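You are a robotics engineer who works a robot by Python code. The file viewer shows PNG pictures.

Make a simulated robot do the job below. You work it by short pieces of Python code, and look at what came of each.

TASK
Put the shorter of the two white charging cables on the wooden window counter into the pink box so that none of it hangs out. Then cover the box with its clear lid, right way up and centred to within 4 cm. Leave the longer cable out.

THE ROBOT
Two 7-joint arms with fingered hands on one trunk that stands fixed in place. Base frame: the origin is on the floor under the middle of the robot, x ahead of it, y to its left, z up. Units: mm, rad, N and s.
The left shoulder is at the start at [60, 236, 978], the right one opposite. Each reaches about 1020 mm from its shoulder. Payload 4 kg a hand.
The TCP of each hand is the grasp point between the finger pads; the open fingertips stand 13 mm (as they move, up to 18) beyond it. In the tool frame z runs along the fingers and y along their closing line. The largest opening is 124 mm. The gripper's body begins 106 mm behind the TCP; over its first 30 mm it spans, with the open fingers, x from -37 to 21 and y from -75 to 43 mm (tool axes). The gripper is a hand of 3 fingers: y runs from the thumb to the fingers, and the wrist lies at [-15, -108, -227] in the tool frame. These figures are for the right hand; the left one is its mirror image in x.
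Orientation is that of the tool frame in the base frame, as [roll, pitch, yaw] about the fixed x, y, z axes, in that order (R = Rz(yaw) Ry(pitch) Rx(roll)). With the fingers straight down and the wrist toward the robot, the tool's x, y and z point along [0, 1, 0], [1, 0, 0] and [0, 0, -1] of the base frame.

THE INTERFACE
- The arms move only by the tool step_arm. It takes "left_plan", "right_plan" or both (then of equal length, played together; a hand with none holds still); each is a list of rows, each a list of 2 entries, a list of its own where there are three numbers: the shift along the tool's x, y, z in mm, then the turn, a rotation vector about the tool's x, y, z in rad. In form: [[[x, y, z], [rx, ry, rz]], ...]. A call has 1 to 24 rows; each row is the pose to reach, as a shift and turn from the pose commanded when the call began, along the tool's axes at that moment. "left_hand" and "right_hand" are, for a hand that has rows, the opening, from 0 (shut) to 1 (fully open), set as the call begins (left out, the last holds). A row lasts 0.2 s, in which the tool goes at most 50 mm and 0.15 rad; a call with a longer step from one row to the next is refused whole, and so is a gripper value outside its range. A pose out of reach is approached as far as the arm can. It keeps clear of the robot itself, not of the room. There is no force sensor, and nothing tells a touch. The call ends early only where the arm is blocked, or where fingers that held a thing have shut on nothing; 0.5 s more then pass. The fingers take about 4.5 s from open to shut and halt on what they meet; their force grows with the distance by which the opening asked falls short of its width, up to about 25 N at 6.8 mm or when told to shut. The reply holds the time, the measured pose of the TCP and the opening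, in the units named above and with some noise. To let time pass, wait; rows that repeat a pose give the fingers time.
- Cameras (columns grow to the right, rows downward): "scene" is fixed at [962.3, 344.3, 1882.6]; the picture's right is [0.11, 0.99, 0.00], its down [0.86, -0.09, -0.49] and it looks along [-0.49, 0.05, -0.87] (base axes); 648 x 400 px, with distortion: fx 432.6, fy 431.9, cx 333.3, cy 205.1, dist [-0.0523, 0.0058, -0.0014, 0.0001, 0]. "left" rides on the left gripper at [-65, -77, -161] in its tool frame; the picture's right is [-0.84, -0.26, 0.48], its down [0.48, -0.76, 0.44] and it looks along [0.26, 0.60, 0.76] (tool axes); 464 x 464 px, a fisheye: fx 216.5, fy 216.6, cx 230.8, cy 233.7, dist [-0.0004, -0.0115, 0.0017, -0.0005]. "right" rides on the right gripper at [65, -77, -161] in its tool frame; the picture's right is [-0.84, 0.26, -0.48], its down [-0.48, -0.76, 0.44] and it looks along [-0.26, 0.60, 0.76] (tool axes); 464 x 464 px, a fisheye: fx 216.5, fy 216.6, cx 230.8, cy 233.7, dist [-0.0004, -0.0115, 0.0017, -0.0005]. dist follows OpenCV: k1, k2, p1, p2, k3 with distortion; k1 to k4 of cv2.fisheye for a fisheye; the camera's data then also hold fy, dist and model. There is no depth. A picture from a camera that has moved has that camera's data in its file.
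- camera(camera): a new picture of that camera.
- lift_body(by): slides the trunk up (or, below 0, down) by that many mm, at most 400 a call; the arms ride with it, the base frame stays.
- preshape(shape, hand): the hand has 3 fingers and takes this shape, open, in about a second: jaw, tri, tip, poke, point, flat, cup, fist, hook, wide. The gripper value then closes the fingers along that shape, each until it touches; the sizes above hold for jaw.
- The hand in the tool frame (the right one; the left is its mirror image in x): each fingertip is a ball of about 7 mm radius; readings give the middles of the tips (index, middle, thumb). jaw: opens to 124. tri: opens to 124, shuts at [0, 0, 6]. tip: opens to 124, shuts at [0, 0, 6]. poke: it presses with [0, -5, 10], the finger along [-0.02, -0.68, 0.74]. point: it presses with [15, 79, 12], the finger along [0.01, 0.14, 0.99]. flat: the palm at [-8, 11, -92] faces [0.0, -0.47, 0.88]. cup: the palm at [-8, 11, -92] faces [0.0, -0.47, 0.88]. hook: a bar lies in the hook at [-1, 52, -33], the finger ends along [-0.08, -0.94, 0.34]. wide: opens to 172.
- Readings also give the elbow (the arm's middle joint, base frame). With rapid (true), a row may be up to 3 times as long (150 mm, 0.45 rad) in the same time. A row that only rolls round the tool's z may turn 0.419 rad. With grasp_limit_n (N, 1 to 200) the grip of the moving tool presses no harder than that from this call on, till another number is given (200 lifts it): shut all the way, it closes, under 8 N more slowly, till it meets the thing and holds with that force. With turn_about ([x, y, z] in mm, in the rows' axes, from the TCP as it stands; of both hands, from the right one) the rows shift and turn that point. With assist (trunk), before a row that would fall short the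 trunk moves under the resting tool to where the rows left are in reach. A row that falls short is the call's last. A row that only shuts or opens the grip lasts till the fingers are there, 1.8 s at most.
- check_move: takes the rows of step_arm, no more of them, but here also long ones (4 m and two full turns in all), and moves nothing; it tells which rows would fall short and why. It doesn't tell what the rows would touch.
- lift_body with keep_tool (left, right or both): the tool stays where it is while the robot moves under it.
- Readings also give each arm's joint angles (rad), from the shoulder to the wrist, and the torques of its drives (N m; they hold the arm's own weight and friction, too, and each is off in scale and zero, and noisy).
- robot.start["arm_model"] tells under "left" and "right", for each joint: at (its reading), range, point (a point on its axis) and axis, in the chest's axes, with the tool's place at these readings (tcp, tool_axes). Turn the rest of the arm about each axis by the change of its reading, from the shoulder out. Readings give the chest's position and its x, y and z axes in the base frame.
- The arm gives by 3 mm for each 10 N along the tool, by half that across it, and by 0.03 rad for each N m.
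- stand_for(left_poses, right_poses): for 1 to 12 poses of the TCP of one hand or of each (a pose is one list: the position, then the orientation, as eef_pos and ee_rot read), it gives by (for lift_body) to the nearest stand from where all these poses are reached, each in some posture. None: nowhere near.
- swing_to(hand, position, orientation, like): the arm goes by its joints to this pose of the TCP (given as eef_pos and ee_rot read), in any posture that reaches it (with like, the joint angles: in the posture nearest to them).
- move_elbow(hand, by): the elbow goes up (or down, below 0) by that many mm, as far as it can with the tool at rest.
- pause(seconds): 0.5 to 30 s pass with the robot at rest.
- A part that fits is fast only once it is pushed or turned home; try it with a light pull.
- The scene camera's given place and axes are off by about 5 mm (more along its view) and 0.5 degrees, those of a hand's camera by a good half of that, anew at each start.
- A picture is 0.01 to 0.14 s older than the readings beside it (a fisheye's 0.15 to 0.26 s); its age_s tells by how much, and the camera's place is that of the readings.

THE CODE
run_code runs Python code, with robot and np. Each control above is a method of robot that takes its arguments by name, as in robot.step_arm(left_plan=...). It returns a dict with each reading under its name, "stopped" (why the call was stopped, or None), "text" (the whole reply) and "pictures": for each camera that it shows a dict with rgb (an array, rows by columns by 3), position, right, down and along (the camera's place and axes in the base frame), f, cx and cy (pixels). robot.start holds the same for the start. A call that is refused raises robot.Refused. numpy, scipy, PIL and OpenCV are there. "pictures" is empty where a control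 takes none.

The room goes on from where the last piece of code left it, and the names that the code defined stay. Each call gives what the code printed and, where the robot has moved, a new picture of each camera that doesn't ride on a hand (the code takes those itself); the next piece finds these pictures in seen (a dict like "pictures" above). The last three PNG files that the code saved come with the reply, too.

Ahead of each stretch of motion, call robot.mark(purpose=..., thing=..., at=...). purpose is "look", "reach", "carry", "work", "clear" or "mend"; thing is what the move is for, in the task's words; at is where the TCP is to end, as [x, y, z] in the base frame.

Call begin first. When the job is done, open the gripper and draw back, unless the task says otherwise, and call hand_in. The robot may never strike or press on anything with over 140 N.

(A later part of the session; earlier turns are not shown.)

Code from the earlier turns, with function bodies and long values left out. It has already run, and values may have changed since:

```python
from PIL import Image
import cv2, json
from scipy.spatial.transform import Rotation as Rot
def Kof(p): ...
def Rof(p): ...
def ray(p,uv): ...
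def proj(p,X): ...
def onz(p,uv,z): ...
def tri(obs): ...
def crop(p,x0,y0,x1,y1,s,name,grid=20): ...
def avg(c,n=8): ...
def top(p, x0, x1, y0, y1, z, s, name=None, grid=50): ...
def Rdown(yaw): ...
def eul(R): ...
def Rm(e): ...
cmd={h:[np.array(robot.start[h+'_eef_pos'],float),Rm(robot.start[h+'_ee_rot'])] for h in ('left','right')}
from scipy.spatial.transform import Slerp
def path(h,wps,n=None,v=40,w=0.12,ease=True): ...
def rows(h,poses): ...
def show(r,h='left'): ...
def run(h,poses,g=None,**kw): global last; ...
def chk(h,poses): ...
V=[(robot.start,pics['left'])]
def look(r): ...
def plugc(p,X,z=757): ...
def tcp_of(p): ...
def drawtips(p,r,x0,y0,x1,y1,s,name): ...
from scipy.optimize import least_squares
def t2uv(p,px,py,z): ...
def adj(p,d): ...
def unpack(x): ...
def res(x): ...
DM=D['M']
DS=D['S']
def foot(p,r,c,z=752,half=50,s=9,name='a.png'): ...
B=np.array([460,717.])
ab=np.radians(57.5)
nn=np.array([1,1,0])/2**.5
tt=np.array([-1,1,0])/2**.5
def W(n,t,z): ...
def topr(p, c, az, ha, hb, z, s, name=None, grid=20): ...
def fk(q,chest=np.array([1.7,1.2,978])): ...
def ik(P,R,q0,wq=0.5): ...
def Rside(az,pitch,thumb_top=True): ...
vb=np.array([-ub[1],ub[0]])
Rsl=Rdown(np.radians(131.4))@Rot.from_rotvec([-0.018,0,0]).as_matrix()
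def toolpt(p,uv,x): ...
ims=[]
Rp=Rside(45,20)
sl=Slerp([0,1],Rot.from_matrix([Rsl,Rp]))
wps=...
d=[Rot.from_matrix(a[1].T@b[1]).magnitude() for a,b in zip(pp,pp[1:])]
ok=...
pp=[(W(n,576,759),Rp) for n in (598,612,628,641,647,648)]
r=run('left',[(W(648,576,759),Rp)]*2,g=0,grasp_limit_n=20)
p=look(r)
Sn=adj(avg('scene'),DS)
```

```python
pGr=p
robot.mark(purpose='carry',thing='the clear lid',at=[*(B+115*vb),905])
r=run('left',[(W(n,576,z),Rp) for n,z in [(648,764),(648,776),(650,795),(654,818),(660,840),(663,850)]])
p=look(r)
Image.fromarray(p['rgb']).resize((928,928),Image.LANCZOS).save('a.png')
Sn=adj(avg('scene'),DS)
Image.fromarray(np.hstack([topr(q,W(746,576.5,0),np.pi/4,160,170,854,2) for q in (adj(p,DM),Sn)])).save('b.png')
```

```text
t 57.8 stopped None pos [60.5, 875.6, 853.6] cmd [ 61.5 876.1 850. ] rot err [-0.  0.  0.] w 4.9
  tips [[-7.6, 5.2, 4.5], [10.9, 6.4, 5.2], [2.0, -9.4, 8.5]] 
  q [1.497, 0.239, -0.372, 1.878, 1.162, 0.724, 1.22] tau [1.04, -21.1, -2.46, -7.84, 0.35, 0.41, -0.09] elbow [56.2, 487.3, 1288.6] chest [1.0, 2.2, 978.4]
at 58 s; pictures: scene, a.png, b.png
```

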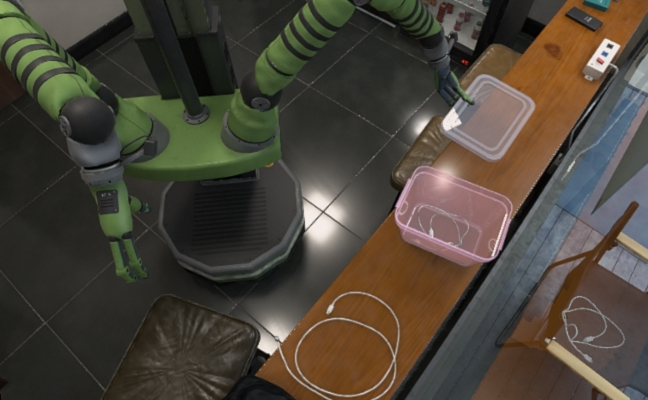

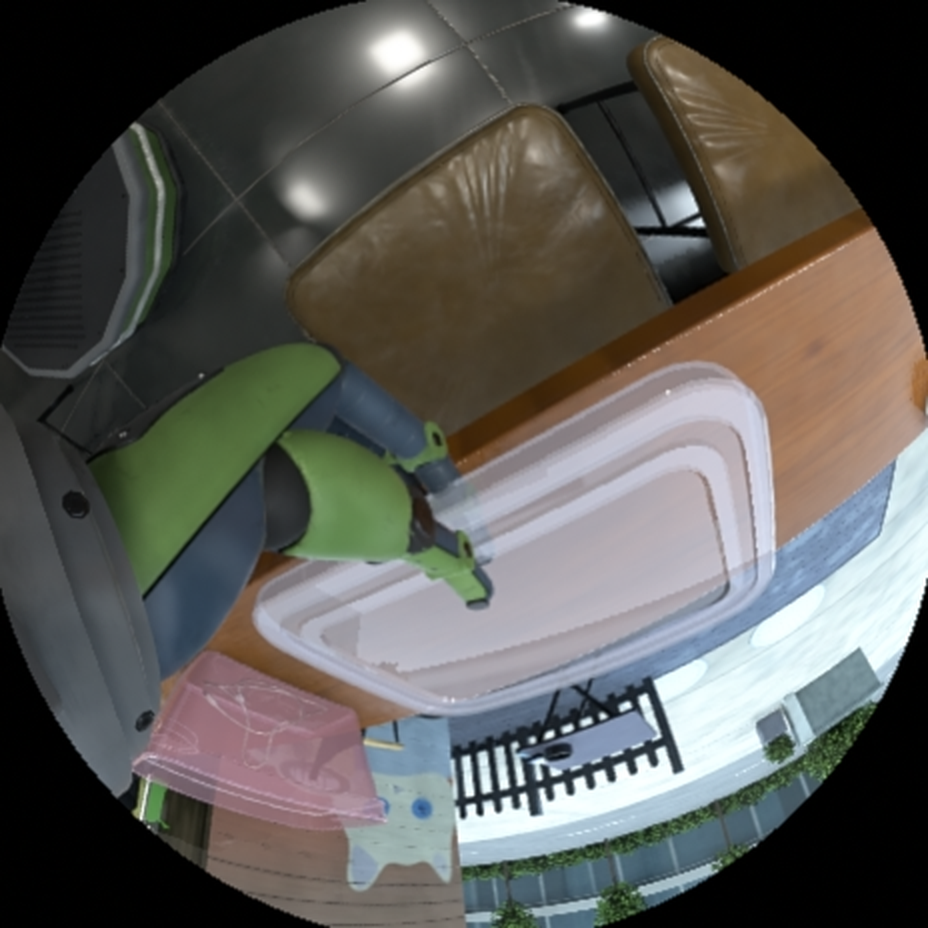

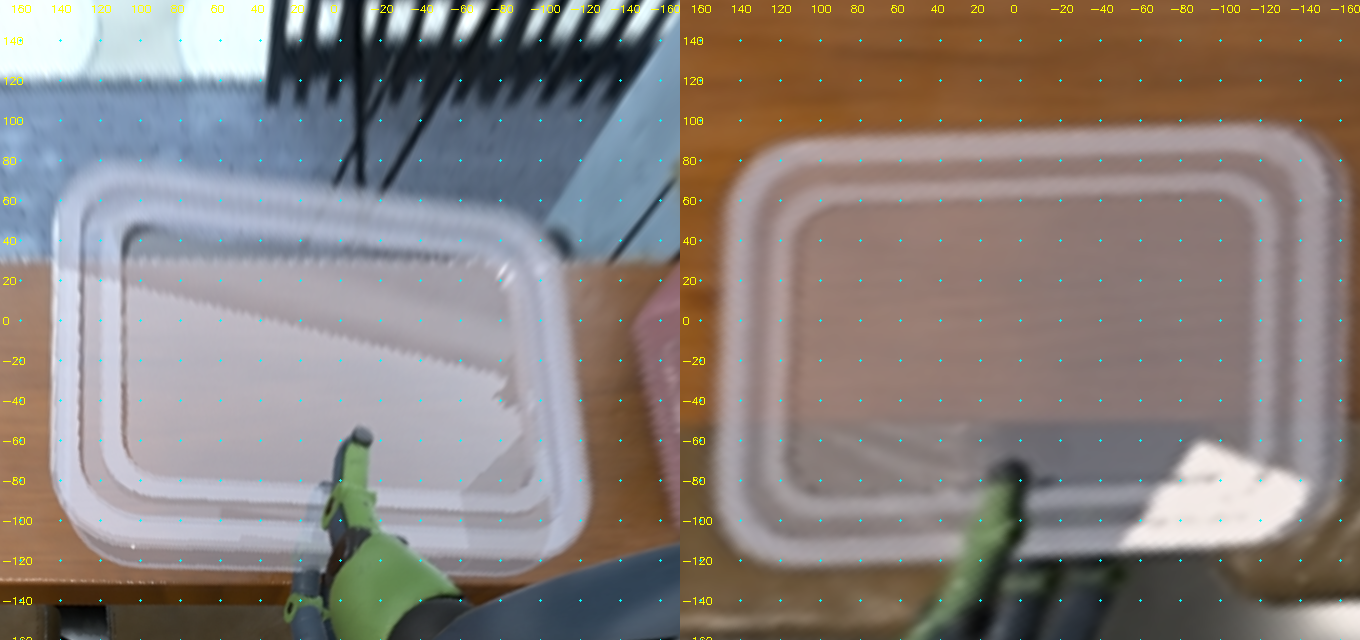

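```python
def r2uv(q,c,az,ha,hb,z,s,pts):
    ua=np.array([np.cos(az),np.sin(az)]); uv_=np.array([-ua[1],ua[0]]); pts=np.array(pts,float)
    P=np.array(c[:2])+(ha-pts[:,1:]/s)*ua+(hb-pts[:,:1]/s)*uv_
    return proj(q,np.c_[P,np.full(len(P),z)])
def rrect(ha,hb,rad,z=0,n=400):
    pts=[]
    for k,(sa,sb) in enumerate([(1,1),(-1,1),(-1,-1),(1,-1)]):
        th=np.linspace(k*np.pi/2,(k+1)*np.pi/2,10); pts.append(np.c_[sa*(ha-rad)+rad*np.cos(th),sb*(hb-rad)+rad*np.sin(th)])
    pts=np.vstack(pts+[pts[0][:1]]); d=np.r_[0,np.cumsum(np.linalg.norm(np.diff(pts,axis=0),axis=1))]; s=np.linspace(0,d[-1],n)
    return np.c_[np.interp(s,d,pts[:,0]),np.interp(s,d,pts[:,1]),np.full(n,z)]
def pdist(poly,uv):
    a=poly[:-1];d=np.diff(poly,axis=0); o=[]
    for u in uv:
        t=np.clip(((u-a)*d).sum(1)/(d*d).sum(1),0,1); e=u-(a+t[:,None]*d); i=np.argmin((e*e).sum(1))
        o.append((d[i,0]*e[i,1]-d[i,1]*e[i,0])/np.linalg.norm(d[i]))
    return np.array(o)
OUT=rrect(105.5,142,38); INN=rrect(71.5,108,20); SK=rrect(105.5,142,38,-14); RIM=rrect(102,139,35)
def fitpose(obs,c0,R0):
    def f(x):
        R=R0@Rot.from_rotvec(x[3:]).as_matrix()
        return np.concatenate([w*pdist(proj(q,M@R.T+c0+x[:3]),uv) for q,M,uv,w in obs])
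    s=least_squares(f,np.zeros(6),x_scale=[1,1,1,.01,.01,.01],loss='soft_l1'); print('rms',np.sqrt(np.mean(s.fun**2)))
    return c0+s.x[:3],R0@Rot.from_rotvec(s.x[3:]).as_matrix()
def over(q,curves,x0,y0,x1,y1,s,name):
    crop(q,x0,y0,x1,y1,s,name,20); im=np.array(Image.open(name))
    for C,col in curves:
        for u in proj(q,C)[::3]: cv2.circle(im,(int((u[0]-x0+.5)*s),int((u[1]-y0+.5)*s)),1,col,-1)
    Image.fromarray(im).save(name)
q=adj(p,DM); c=W(746,576.5,0); A=(c,np.pi/4,160,170,854,2)
oh=[(q,INN,r2uv(q,*A,[(123,300),(123,420),(180,481),(280,483),(460,485),(520,340),(533,440),(200,226),(400,248)]),1),
    (q,OUT,r2uv(q,*A,[(53,250),(52,440),(150,548),(280,551),(480,554),(572,330),(588,480),(150,160),(300,180),(480,208)]),1)]
os_=[(Sn,OUT,r2uv(Sn,*A,np.array([(724,250),(717,480),(850,139),(1220,124),(830,565),(1200,548),(1330,250),(1330,440)])-[680,0]),1)]
Rz=lambda a: Rot.from_rotvec([0,0,a]).as_matrix()
for o in (oh,oh+os_):
    cl,Rl=fitpose(o,W(746,576.5,848),Rz(np.pi/4)); print(cl@nn,cl@tt,cl[2],np.degrees(eul(Rl)))
cl,Rl=fitpose(oh,W(746,576.5,848),Rz(np.pi/4))
T,R=tcp_of(p); lid_t=R.T@(cl-T); lid_R=R.T@Rl; print(lid_t, Rl.T@(T-cl))
for t in r['left_fingertips']: print(Rl.T@(T+R@t-cl))
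RB=Rz(ab-np.pi/2); CB=np.r_[B,897]
over(q,[(M@Rl.T+cl,(255,0,0)) for M in (OUT,INN,SK)]+[(RIM@RB.T+CB,(0,255,0))],50,160,410,440,3,'a.png')
over(Sn,[(M@Rl.T+cl,(255,0,0)) for M in (OUT,INN)]+[(RIM@RB.T+CB,(0,255,0))],380,60,550,280,5,'b.png')
```

```text
rms 0.6813271272440826
735.1908075398804 576.615181131713 848.2930245488839 [ 3.89  3.45 47.05]
rms 0.6191745332474563
734.3656006274192 576.2365889099294 848.867990839871 [ 4.2   3.62 47.3 ]
rms 0.6813271272440826
[ -1.31 -21.2   70.92] [-74.02   1.47  -0.02]
[-70.92   8.54  -6.76]
[-71.29 -10.01  -6.92]
[-63.26  -0.51   6.68]
at 58 s; pictures: a.png, b.png
```

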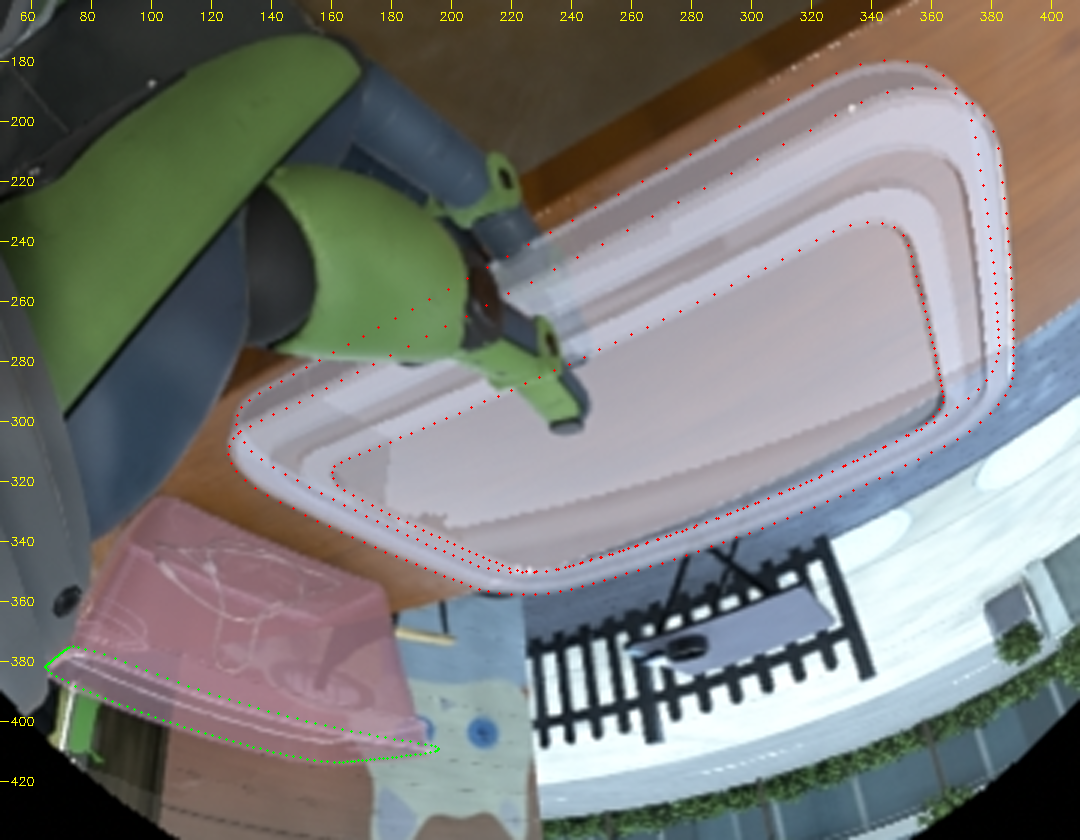

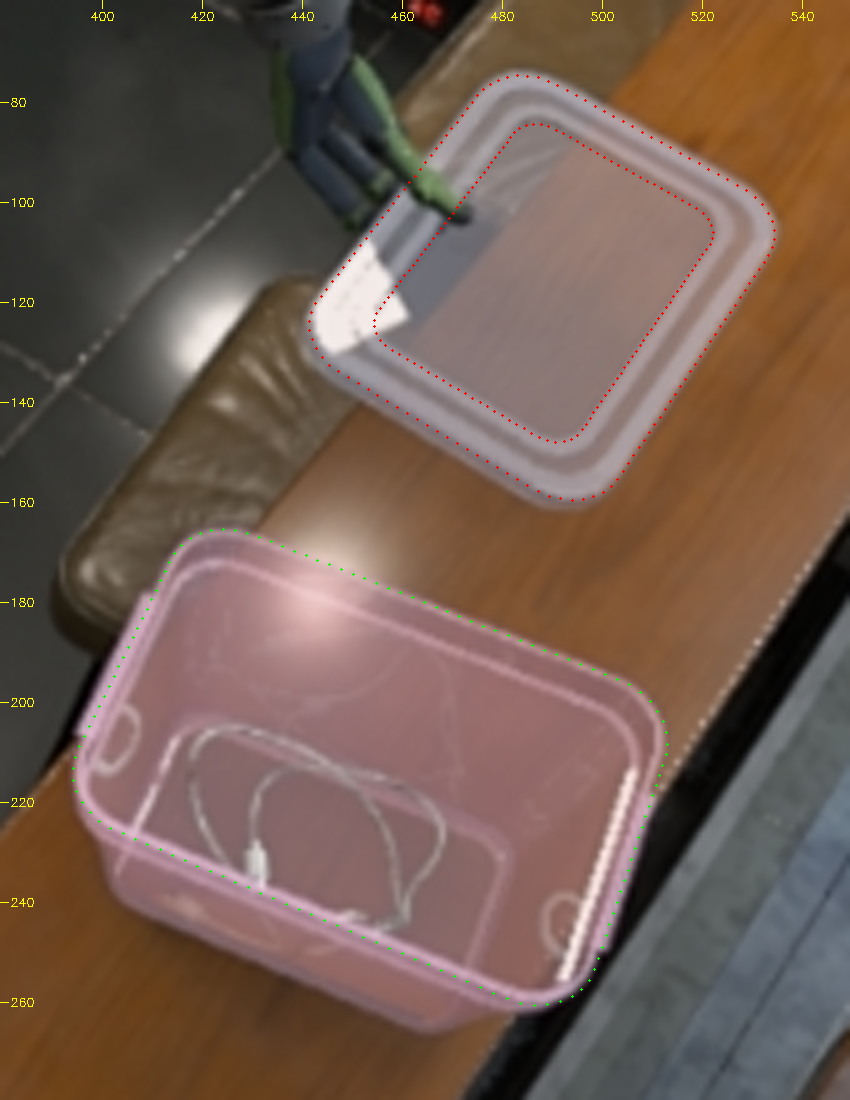

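```python
off=np.array([1.2,1.5,-3.0])  # commanded minus read
def hand_for(cl,Rl):
    R=Rl@lid_R.T; return cl-R@lid_t+off,R
wps=[hand_for(W(765,500,955),Rz(np.radians(25))),hand_for(W(800,340,965),Rz(np.radians(-8))),hand_for(CB+RB@[-44,0,40],RB)]
pp=path('left',wps,n=22,v=28,w=0.09)
for P_,R_ in pp:
    c_=P_-off+R_@lid_t; K=SK@(R_@lid_R).T+c_; Kb=(K-CB)@RB
    m=(abs(Kb[:,0])<125)&(abs(Kb[:,1])<165)
    f=(P_-off+R_@np.array([0,20,-9])-CB)@RB
    print(int((K@nn).max()),Kb[m,2].min().round() if m.any() else None,f.round())
chk('left',pp+[hand_for(CB+RB@[-42,0,10],RB)])
```

```text
842 None [-424.  -96.  -57.]
842 None [-422.  -94.  -47.]
850 None [-417.  -92.  -31.]
861 None [-410.  -88.   -9.]
875 None [-400.  -83.   14.]
887 None [-388.  -77.   31.]
899 None [-376.  -72.   41.]
911 None [-362.  -66.   44.]
921 None [-346.  -61.   46.]
931 50.0 [-329.  -56.   48.]
939 52.0 [-310.  -51.   49.]
947 53.0 [-290.  -46.   50.]
953 54.0 [-270.  -41.   51.]
959 54.0 [-250.  -35.   51.]
964 54.0 [-231.  -30.   51.]
968 51.0 [-211.  -24.   48.]
971 46.0 [-191.  -17.   43.]
974 40.0 [-171.  -11.   37.]
975 34.0 [-154.   -6.   31.]
976 30.0 [-142.   -2.   27.]
976 27.0 [-135.    0.   24.]
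976 26.0 [-132.    1.   23.]
every row is in reach
left fingertips at the last pose, as now bent (base frame): [[369.0, 784.0, 900.0], [360.0, 770.0, 900.0], [371.0, 773.0, 913.0]]
at 58 s; pictures: scene
```

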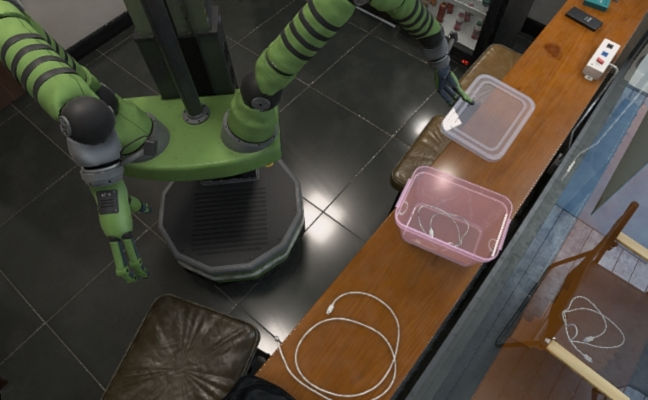

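```python
r=run('left',pp)
p=look(r); q=adj(p,DM); Sn=adj(avg('scene'),DS)
def lidnow(p):
    T,R=tcp_of(p); return T+R@lid_t,R@lid_R
cl,Rl=lidnow(p); print(RB.T@(cl-CB),np.degrees(eul(RB.T@Rl)))
over(q,[(M@Rl.T+cl,(255,0,0)) for M in (OUT,INN,SK)]+[(RIM@RB.T+CB,(0,255,0))],100,160,410,380,4,'a.png')
over(Sn,[(M@Rl.T+cl,(255,0,0)) for M in (OUT,INN)]+[(RIM@RB.T+CB,(0,255,0))],380,120,550,280,6,'b.png')
crop(q,100,160,410,380,4,'c.png',20)
```

```text
t 62.7 stopped None pos [361.6, 781.2, 936.2] cmd [362.5 783.1 934. ] rot err [-0.  0.  0.] w 4.4
  tips [[-7.6, 6.2, 5.4], [7.6, 6.5, 4.2], [-0.4, -9.2, 8.3]] 
  q [1.22, 0.452, -0.154, 1.227, 0.557, 1.466, 1.059] tau [-2.65, -25.31, 0.15, -9.09, 0.64, 0.47, -0.08] elbow [125.1, 535.6, 1230.0] chest [0.4, 2.0, 977.8]
[-42.37   0.37  37.91] [-0.12  0.05  0.13]
at 63 s; pictures: scene, a.png, b.png, c.png
```

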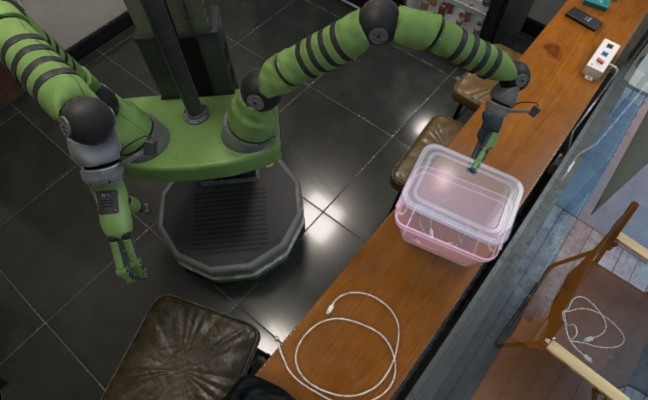

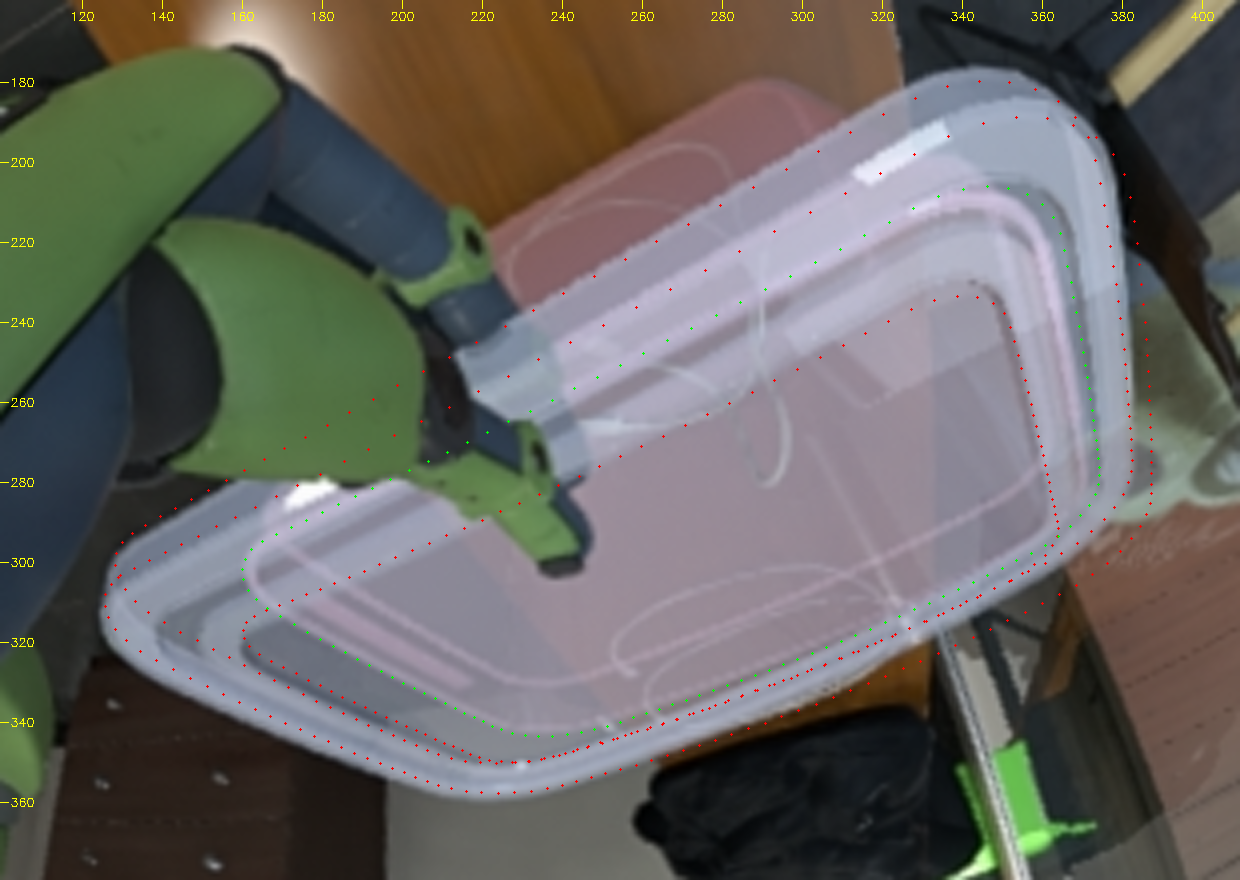

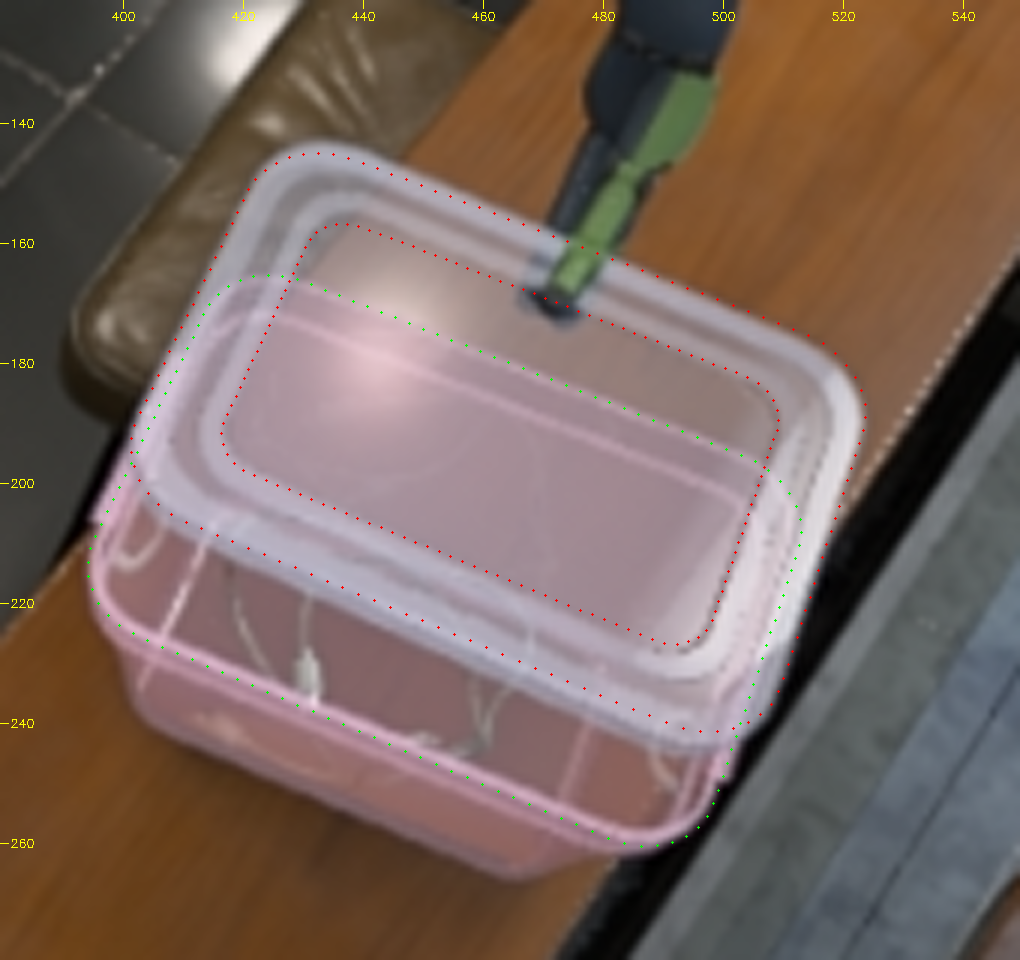

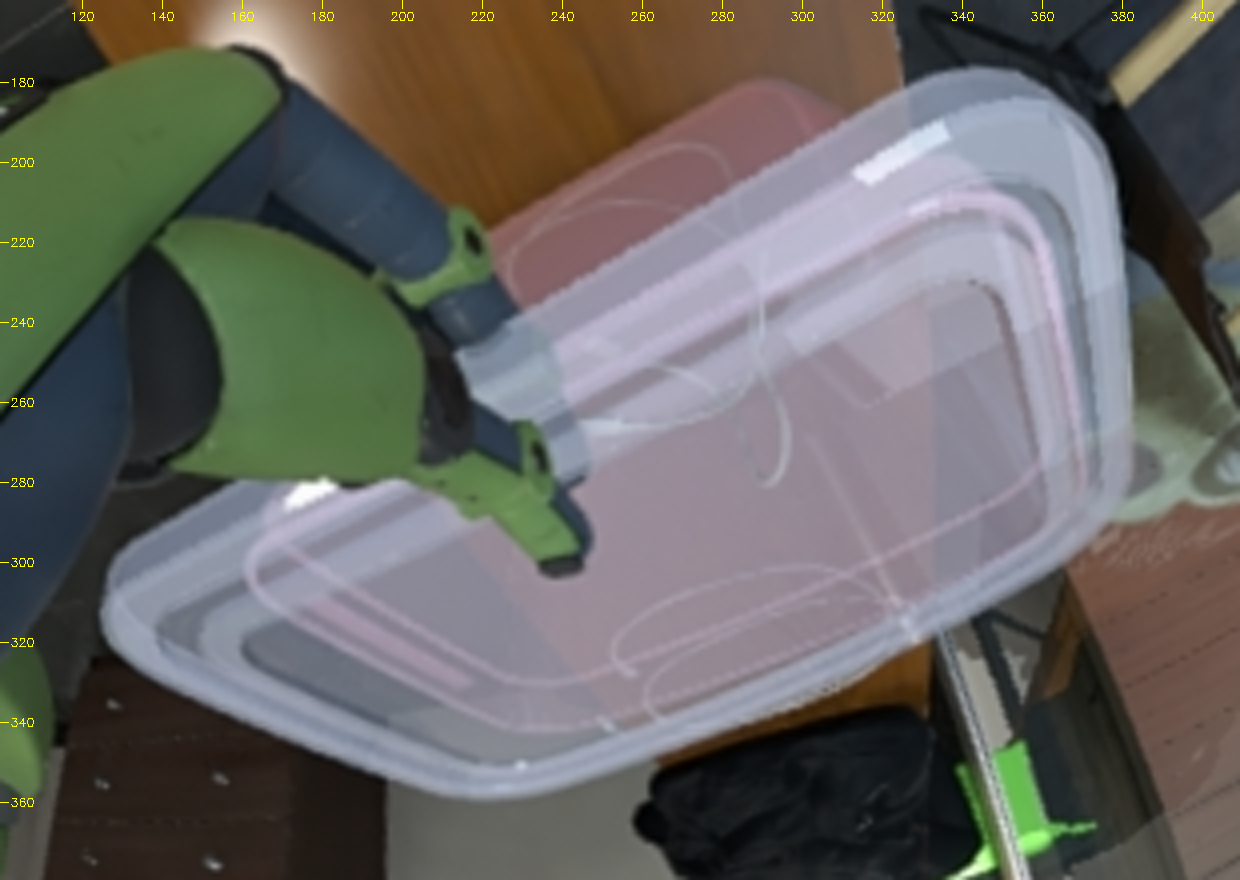

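```python
p=avg('left',16); q=adj(p,DM)
def enh(im): return np.clip((im.astype(float)-70)*2.0,0,255).astype(np.uint8)
A1=(CB+RB@[-42,0,0],ab-np.pi/2,140,170,935,3); A2=(CB,ab-np.pi/2,140,170,897,3)
Image.fromarray(enh(topr(q,*A1))).save('a.png'); Image.fromarray(enh(topr(q,*A2))).save('b.png'); Image.fromarray(enh(topr(Sn,*A1))).save('c.png')
```

```text
at 63 s; pictures: a.png, b.png, c.png
```

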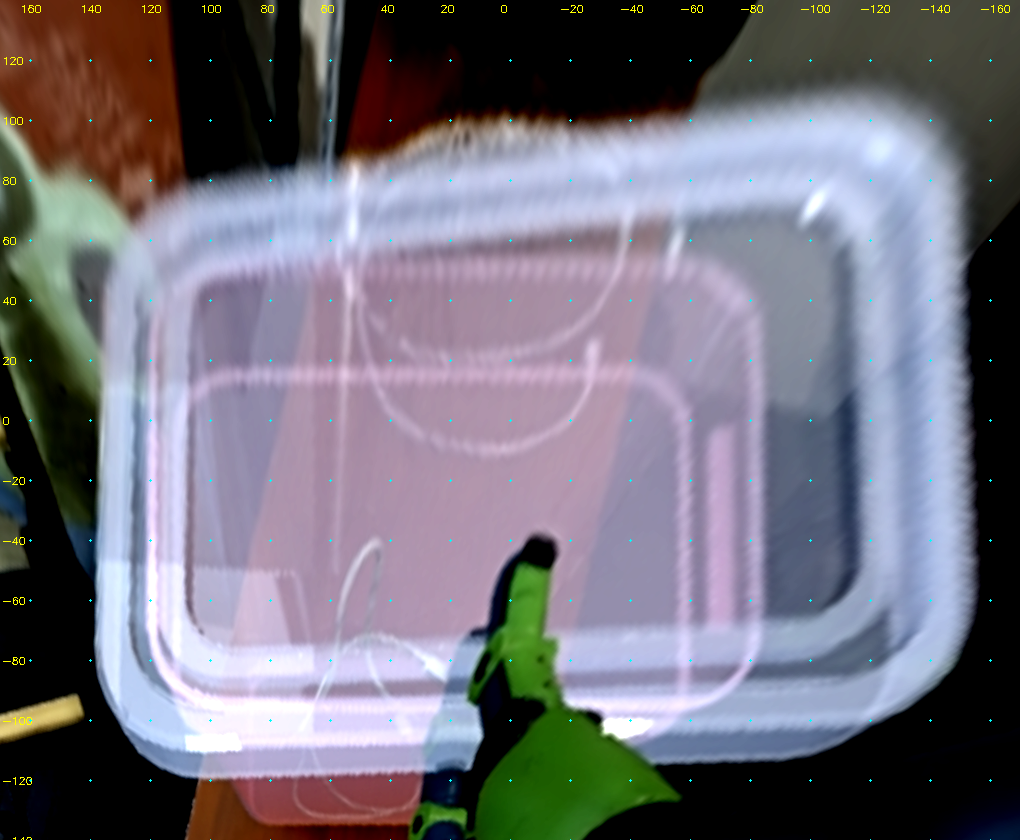

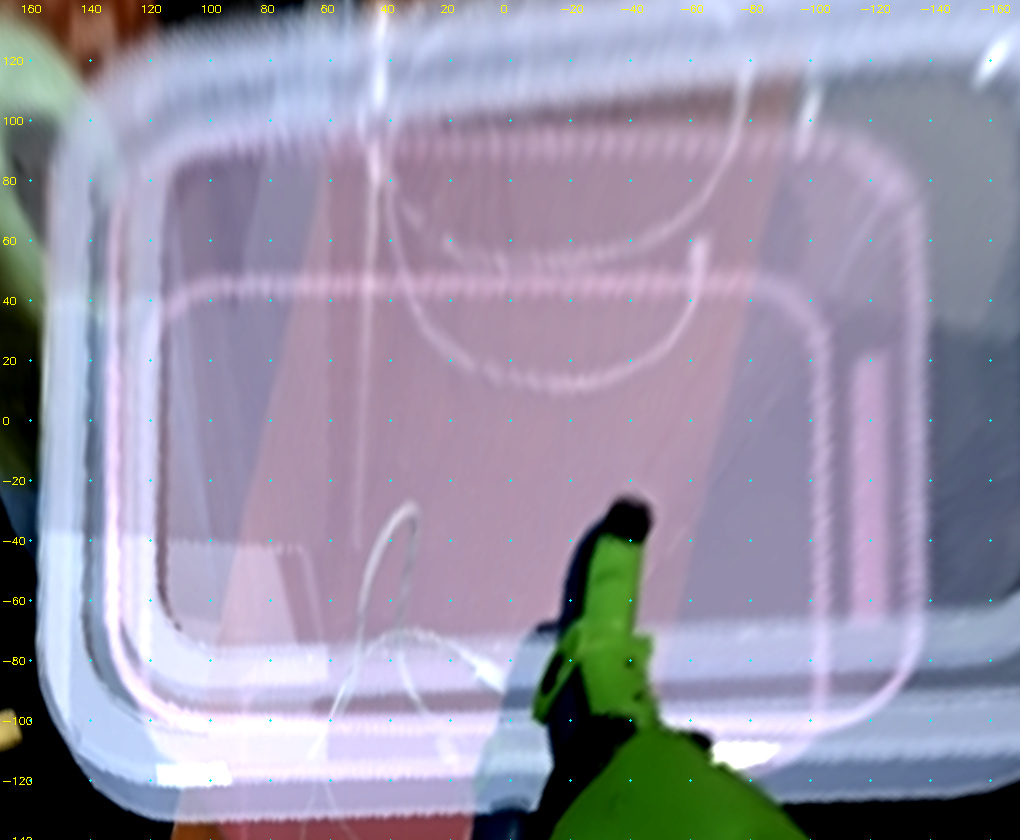

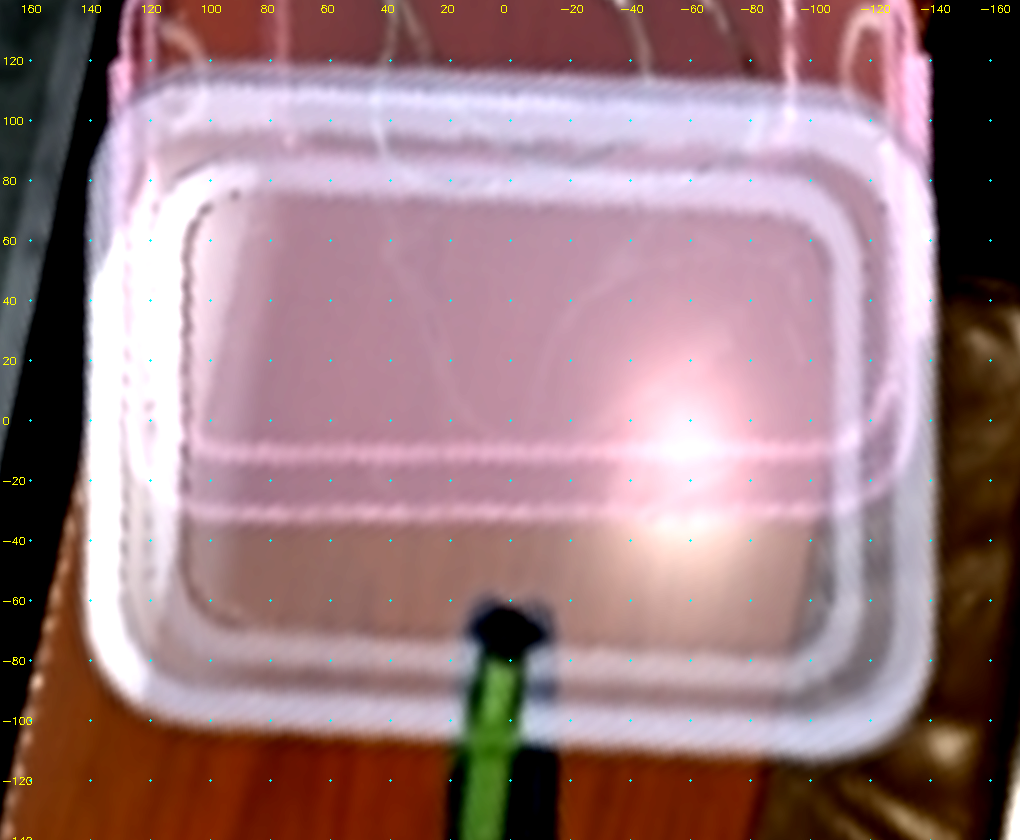

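```python
RIMC=rrect(99.7,136.5,33)
oh=[(q,INN,r2uv(q,*A1,[(191,340),(188,450),(186,570),(270,646),(420,639),(600,630),(780,621),(860,420),(863,520),(300,255),(500,234),(740,210)]),1),
    (q,OUT,r2uv(q,*A1,[(103,330),(99,470),(96,620),(200,749),(700,729),(820,723),(975,540),(970,330),(250,171),(620,122),(760,101)]),1),
    (q,SK,r2uv(q,*A1,[(220,777),(400,773),(700,765)]),0.7)]
os_=[(Sn,INN,r2uv(Sn,*A1,[(186,300),(182,540),(300,193),(700,212),(833,300),(833,560),(300,633),(700,654)]),1),
     (Sn,OUT,r2uv(Sn,*A1,[(84,560),(937,560),(300,733),(700,754)]),1)]
for o in (oh+os_,oh):
    c2,R2=fitpose(o,cl,Rl); print('lid',RB.T@(c2-CB),np.degrees(eul(RB.T@R2)))
ob=[(q,RIMC,r2uv(q,*A2,[(115,250),(114,420),(113,600),(240,721),(400,722),(700,724),(800,724),(918,580),(917,400),(915,270),(300,140),(550,143),(780,143)]),1)]
cb,Rb2=fitpose(ob,CB,RB); print('rim',RB.T@(cb-CB),np.degrees(eul(RB.T@Rb2)))
print('lid in rim',Rb2.T@(c2-cb),np.degrees(eul(Rb2.T@R2)))
T,R=tcp_of(p)
for t in r['left_fingertips']: print(R2.T@(T+R@t-c2),Rb2.T@(T+R@t-cb))
```

```text
rms 0.4176007837629602
lid [-43.28   0.76  36.76] [-3.3   1.56 -0.63]
rms 0.4492850622340665
lid [-42.78   0.85  36.42] [-3.43  1.43 -0.74]
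rms 0.046032086231813936
rim [ 0.83 -3.63 -2.85] [ 0.14  0.41 -0.18]
lid in rim [-43.9    4.44  38.94] [-3.57  1.02 -0.57]
[-69.88   7.35  -7.75] [-113.84   11.99   32.  ]
[-71.48  -7.81  -7.63] [-115.58   -3.12   33.09]
[-63.2    0.07   6.39] [-106.97    5.54   46.44]
at 63 s; pictures: none, as the robot has not moved
```

```python
def set_lid(p,c2,R2,ct,Rt):
    dR=Rt@R2.T; T,R=tcp_of(p); Tn=ct+dR@(T-c2)
    return cmd['left'][0]+(Tn-T), dR@cmd['left'][1]
lid_t=R.T@(c2-T); lid_R=R.T@R2
Ry=lambda d: Rot.from_rotvec([0,np.radians(d),0]).as_matrix()
tg=set_lid(p,c2,R2,cb+Rb2@[-42,0,20],Rb2@Ry(-2))
r=run('left',path('left',[tg],n=4))
p=avg('left',16); q=adj(p,DM); cl,Rl=lidnow(p); print(Rb2.T@(cl-cb),np.degrees(eul(Rb2.T@Rl)))
A1=(CB+RB@[-42,0,0],ab-np.pi/2,140,170,914,3); A2=(CB,ab-np.pi/2,140,170,894,3)
Image.fromarray(enh(topr(q,*A1))).save('a.png'); Image.fromarray(enh(topr(q,*A2))).save('b.png')
over(q,[(M@Rl.T+cl,(255,0,0)) for M in (OUT,INN,SK)]+[(RIMC@Rb2.T+cb,(0,255,0))],100,160,410,380,4,'c.png')
```

```text
t 64.7 stopped None pos [360.3, 776.1, 913.6] cmd [361.2 777.9 911.1] rot err [-0.  0.  0.] w 4.9
  tips [[-7.1, 5.9, 6.0], [7.6, 6.5, 4.2], [0.1, -8.2, 8.6]] 
  q [1.255, 0.447, -0.134, 1.323, 0.628, 1.377, 0.948] tau [-2.16, -25.9, -0.12, -8.74, 0.58, 0.69, -0.07] elbow [116.9, 538.4, 1231.0] chest [0.4, 1.9, 977.8]
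[-42.8   -0.56  19.87] [ 0.12 -1.95 -0.06]
at 65 s; pictures: scene, a.png, b.png, c.png
```

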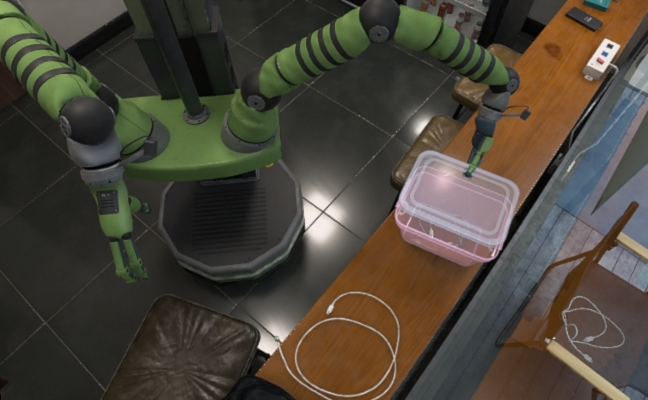

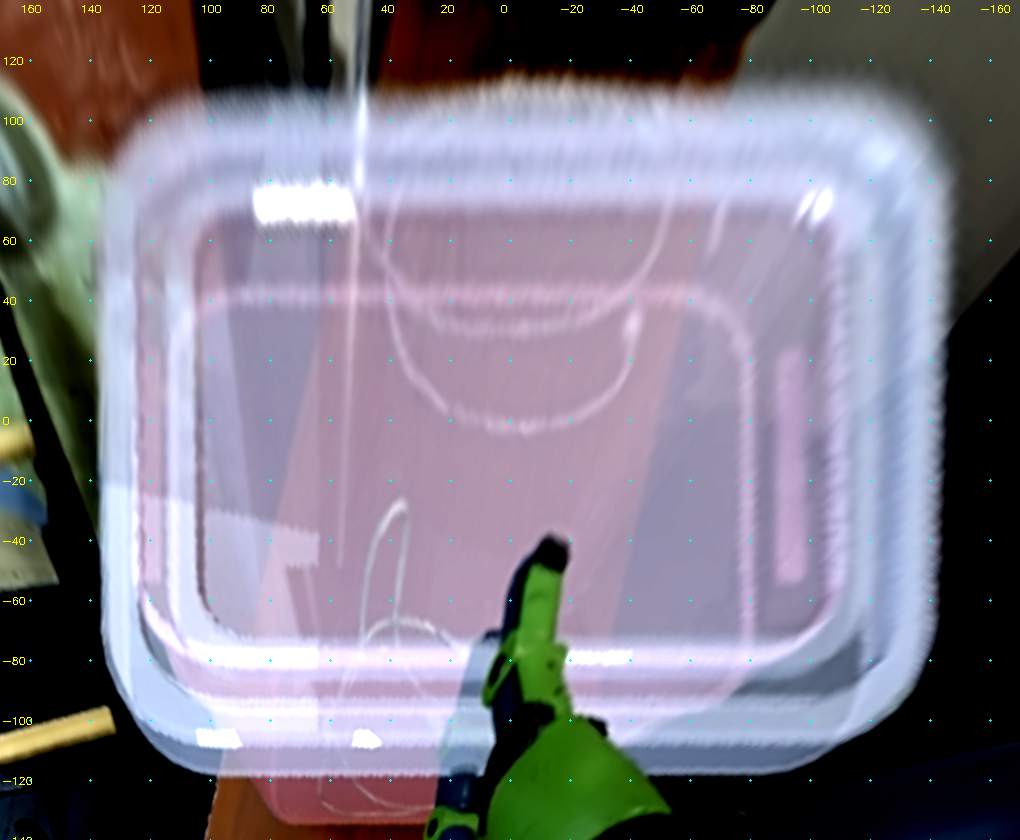

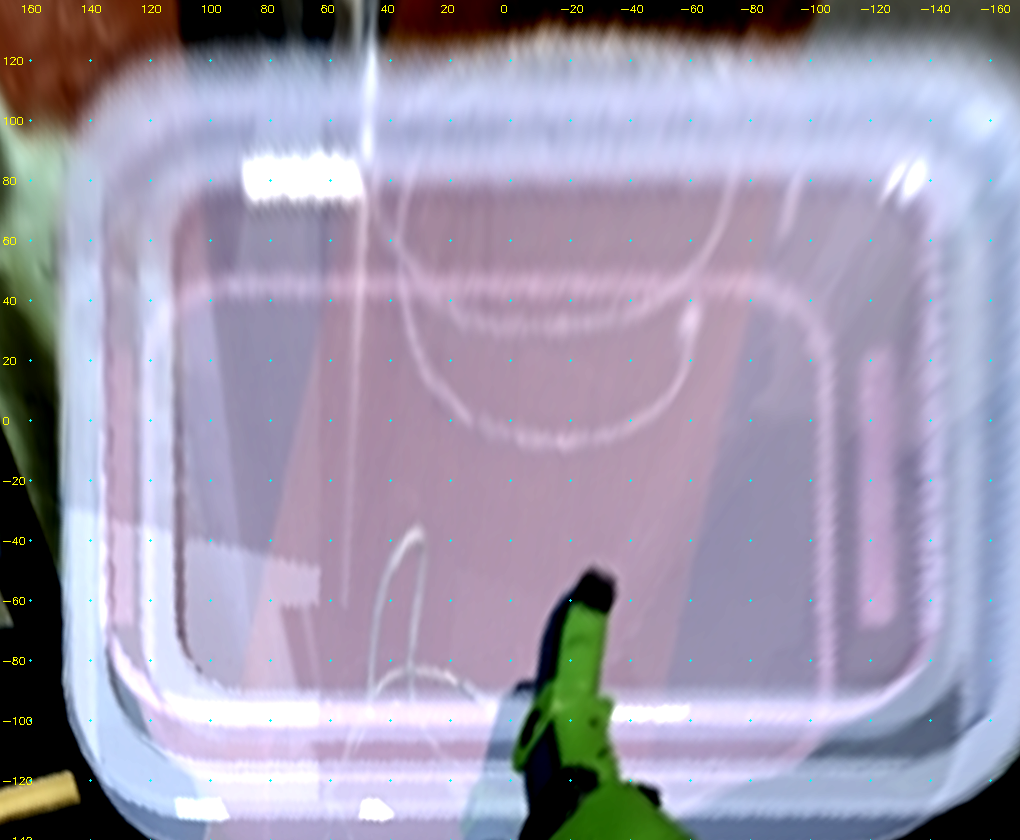

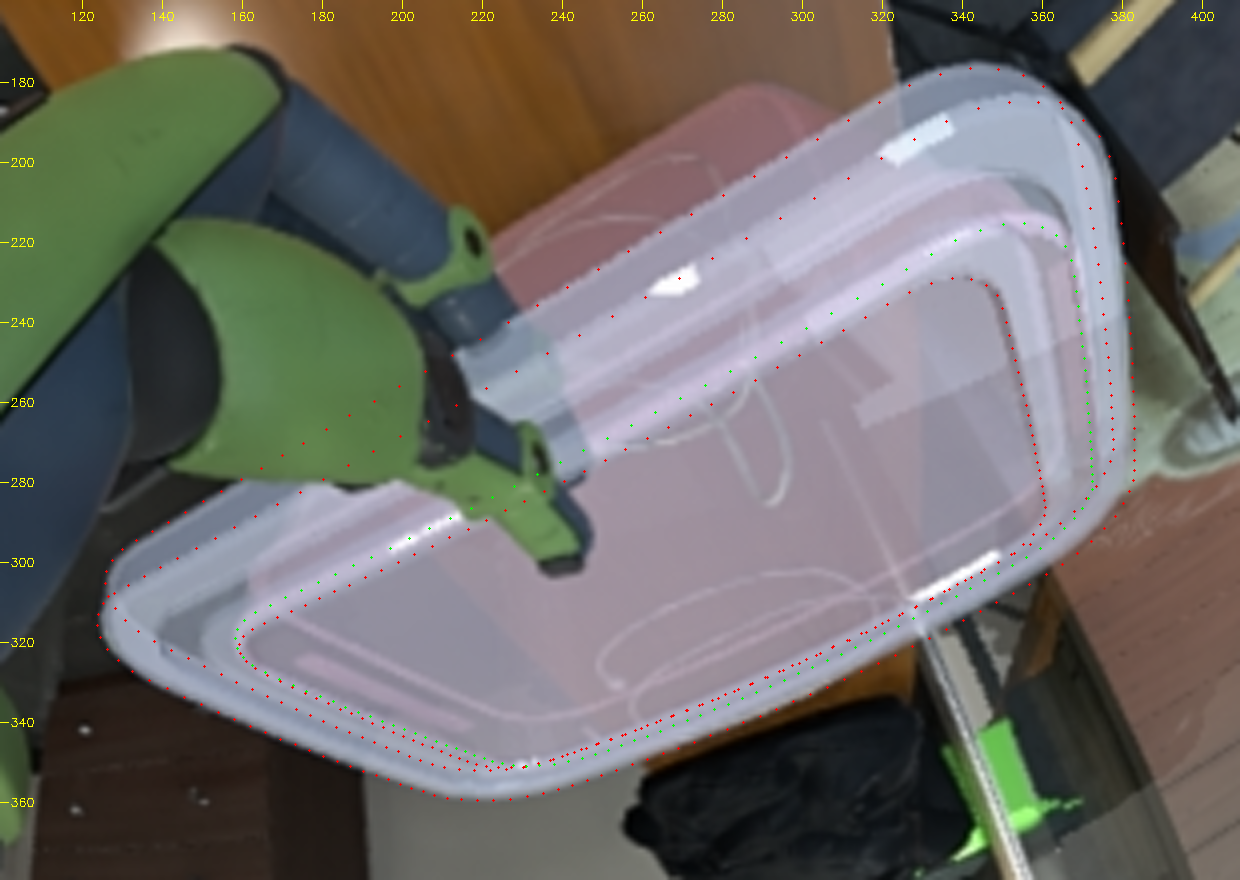

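```python
tg=set_lid(p,cl,Rl,cb+Rb2@[-41,0,9],Rb2@Ry(-3.3))
r=run('left',path('left',[tg],n=4))
p=avg('left',16); q=adj(p,DM); cl,Rl=lidnow(p); print(Rb2.T@(cl-cb),np.degrees(eul(Rb2.T@Rl)))
A1=(CB+RB@[-42,0,0],ab-np.pi/2,140,170,903,3)
Image.fromarray(enh(topr(q,*A1))).save('a.png')
over(q,[(M@Rl.T+cl,(255,0,0)) for M in (OUT,INN,SK)]+[(RIMC@Rb2.T+cb,(0,255,0))],100,160,410,380,4,'b.png')
Sn=adj(avg('scene'),DS); Image.fromarray(topr(Sn,CB+RB@[-20,0,0],ab-np.pi/2,160,170,900,3)).save('c.png')
```

```text
t 65.9 stopped None pos [362.0, 774.0, 901.2] cmd [363.  777.4 898.5] rot err [-0.  0.  0.] w 4.1
  tips [[-7.1, 5.9, 6.0], [8.9, 6.3, 4.0], [0.1, -9.9, 8.3]] 
  q [1.265, 0.468, -0.127, 1.335, 0.651, 1.367, 0.922] tau [-2.26, -26.29, 0.12, -8.26, 0.72, 0.56, -0.16] elbow [118.8, 546.1, 1224.3] chest [0.4, 2.0, 977.8]
[-41.14  -2.19   9.9 ] [ 0.11 -3.25 -0.13]
at 66 s; pictures: scene, a.png, b.png, c.png
```

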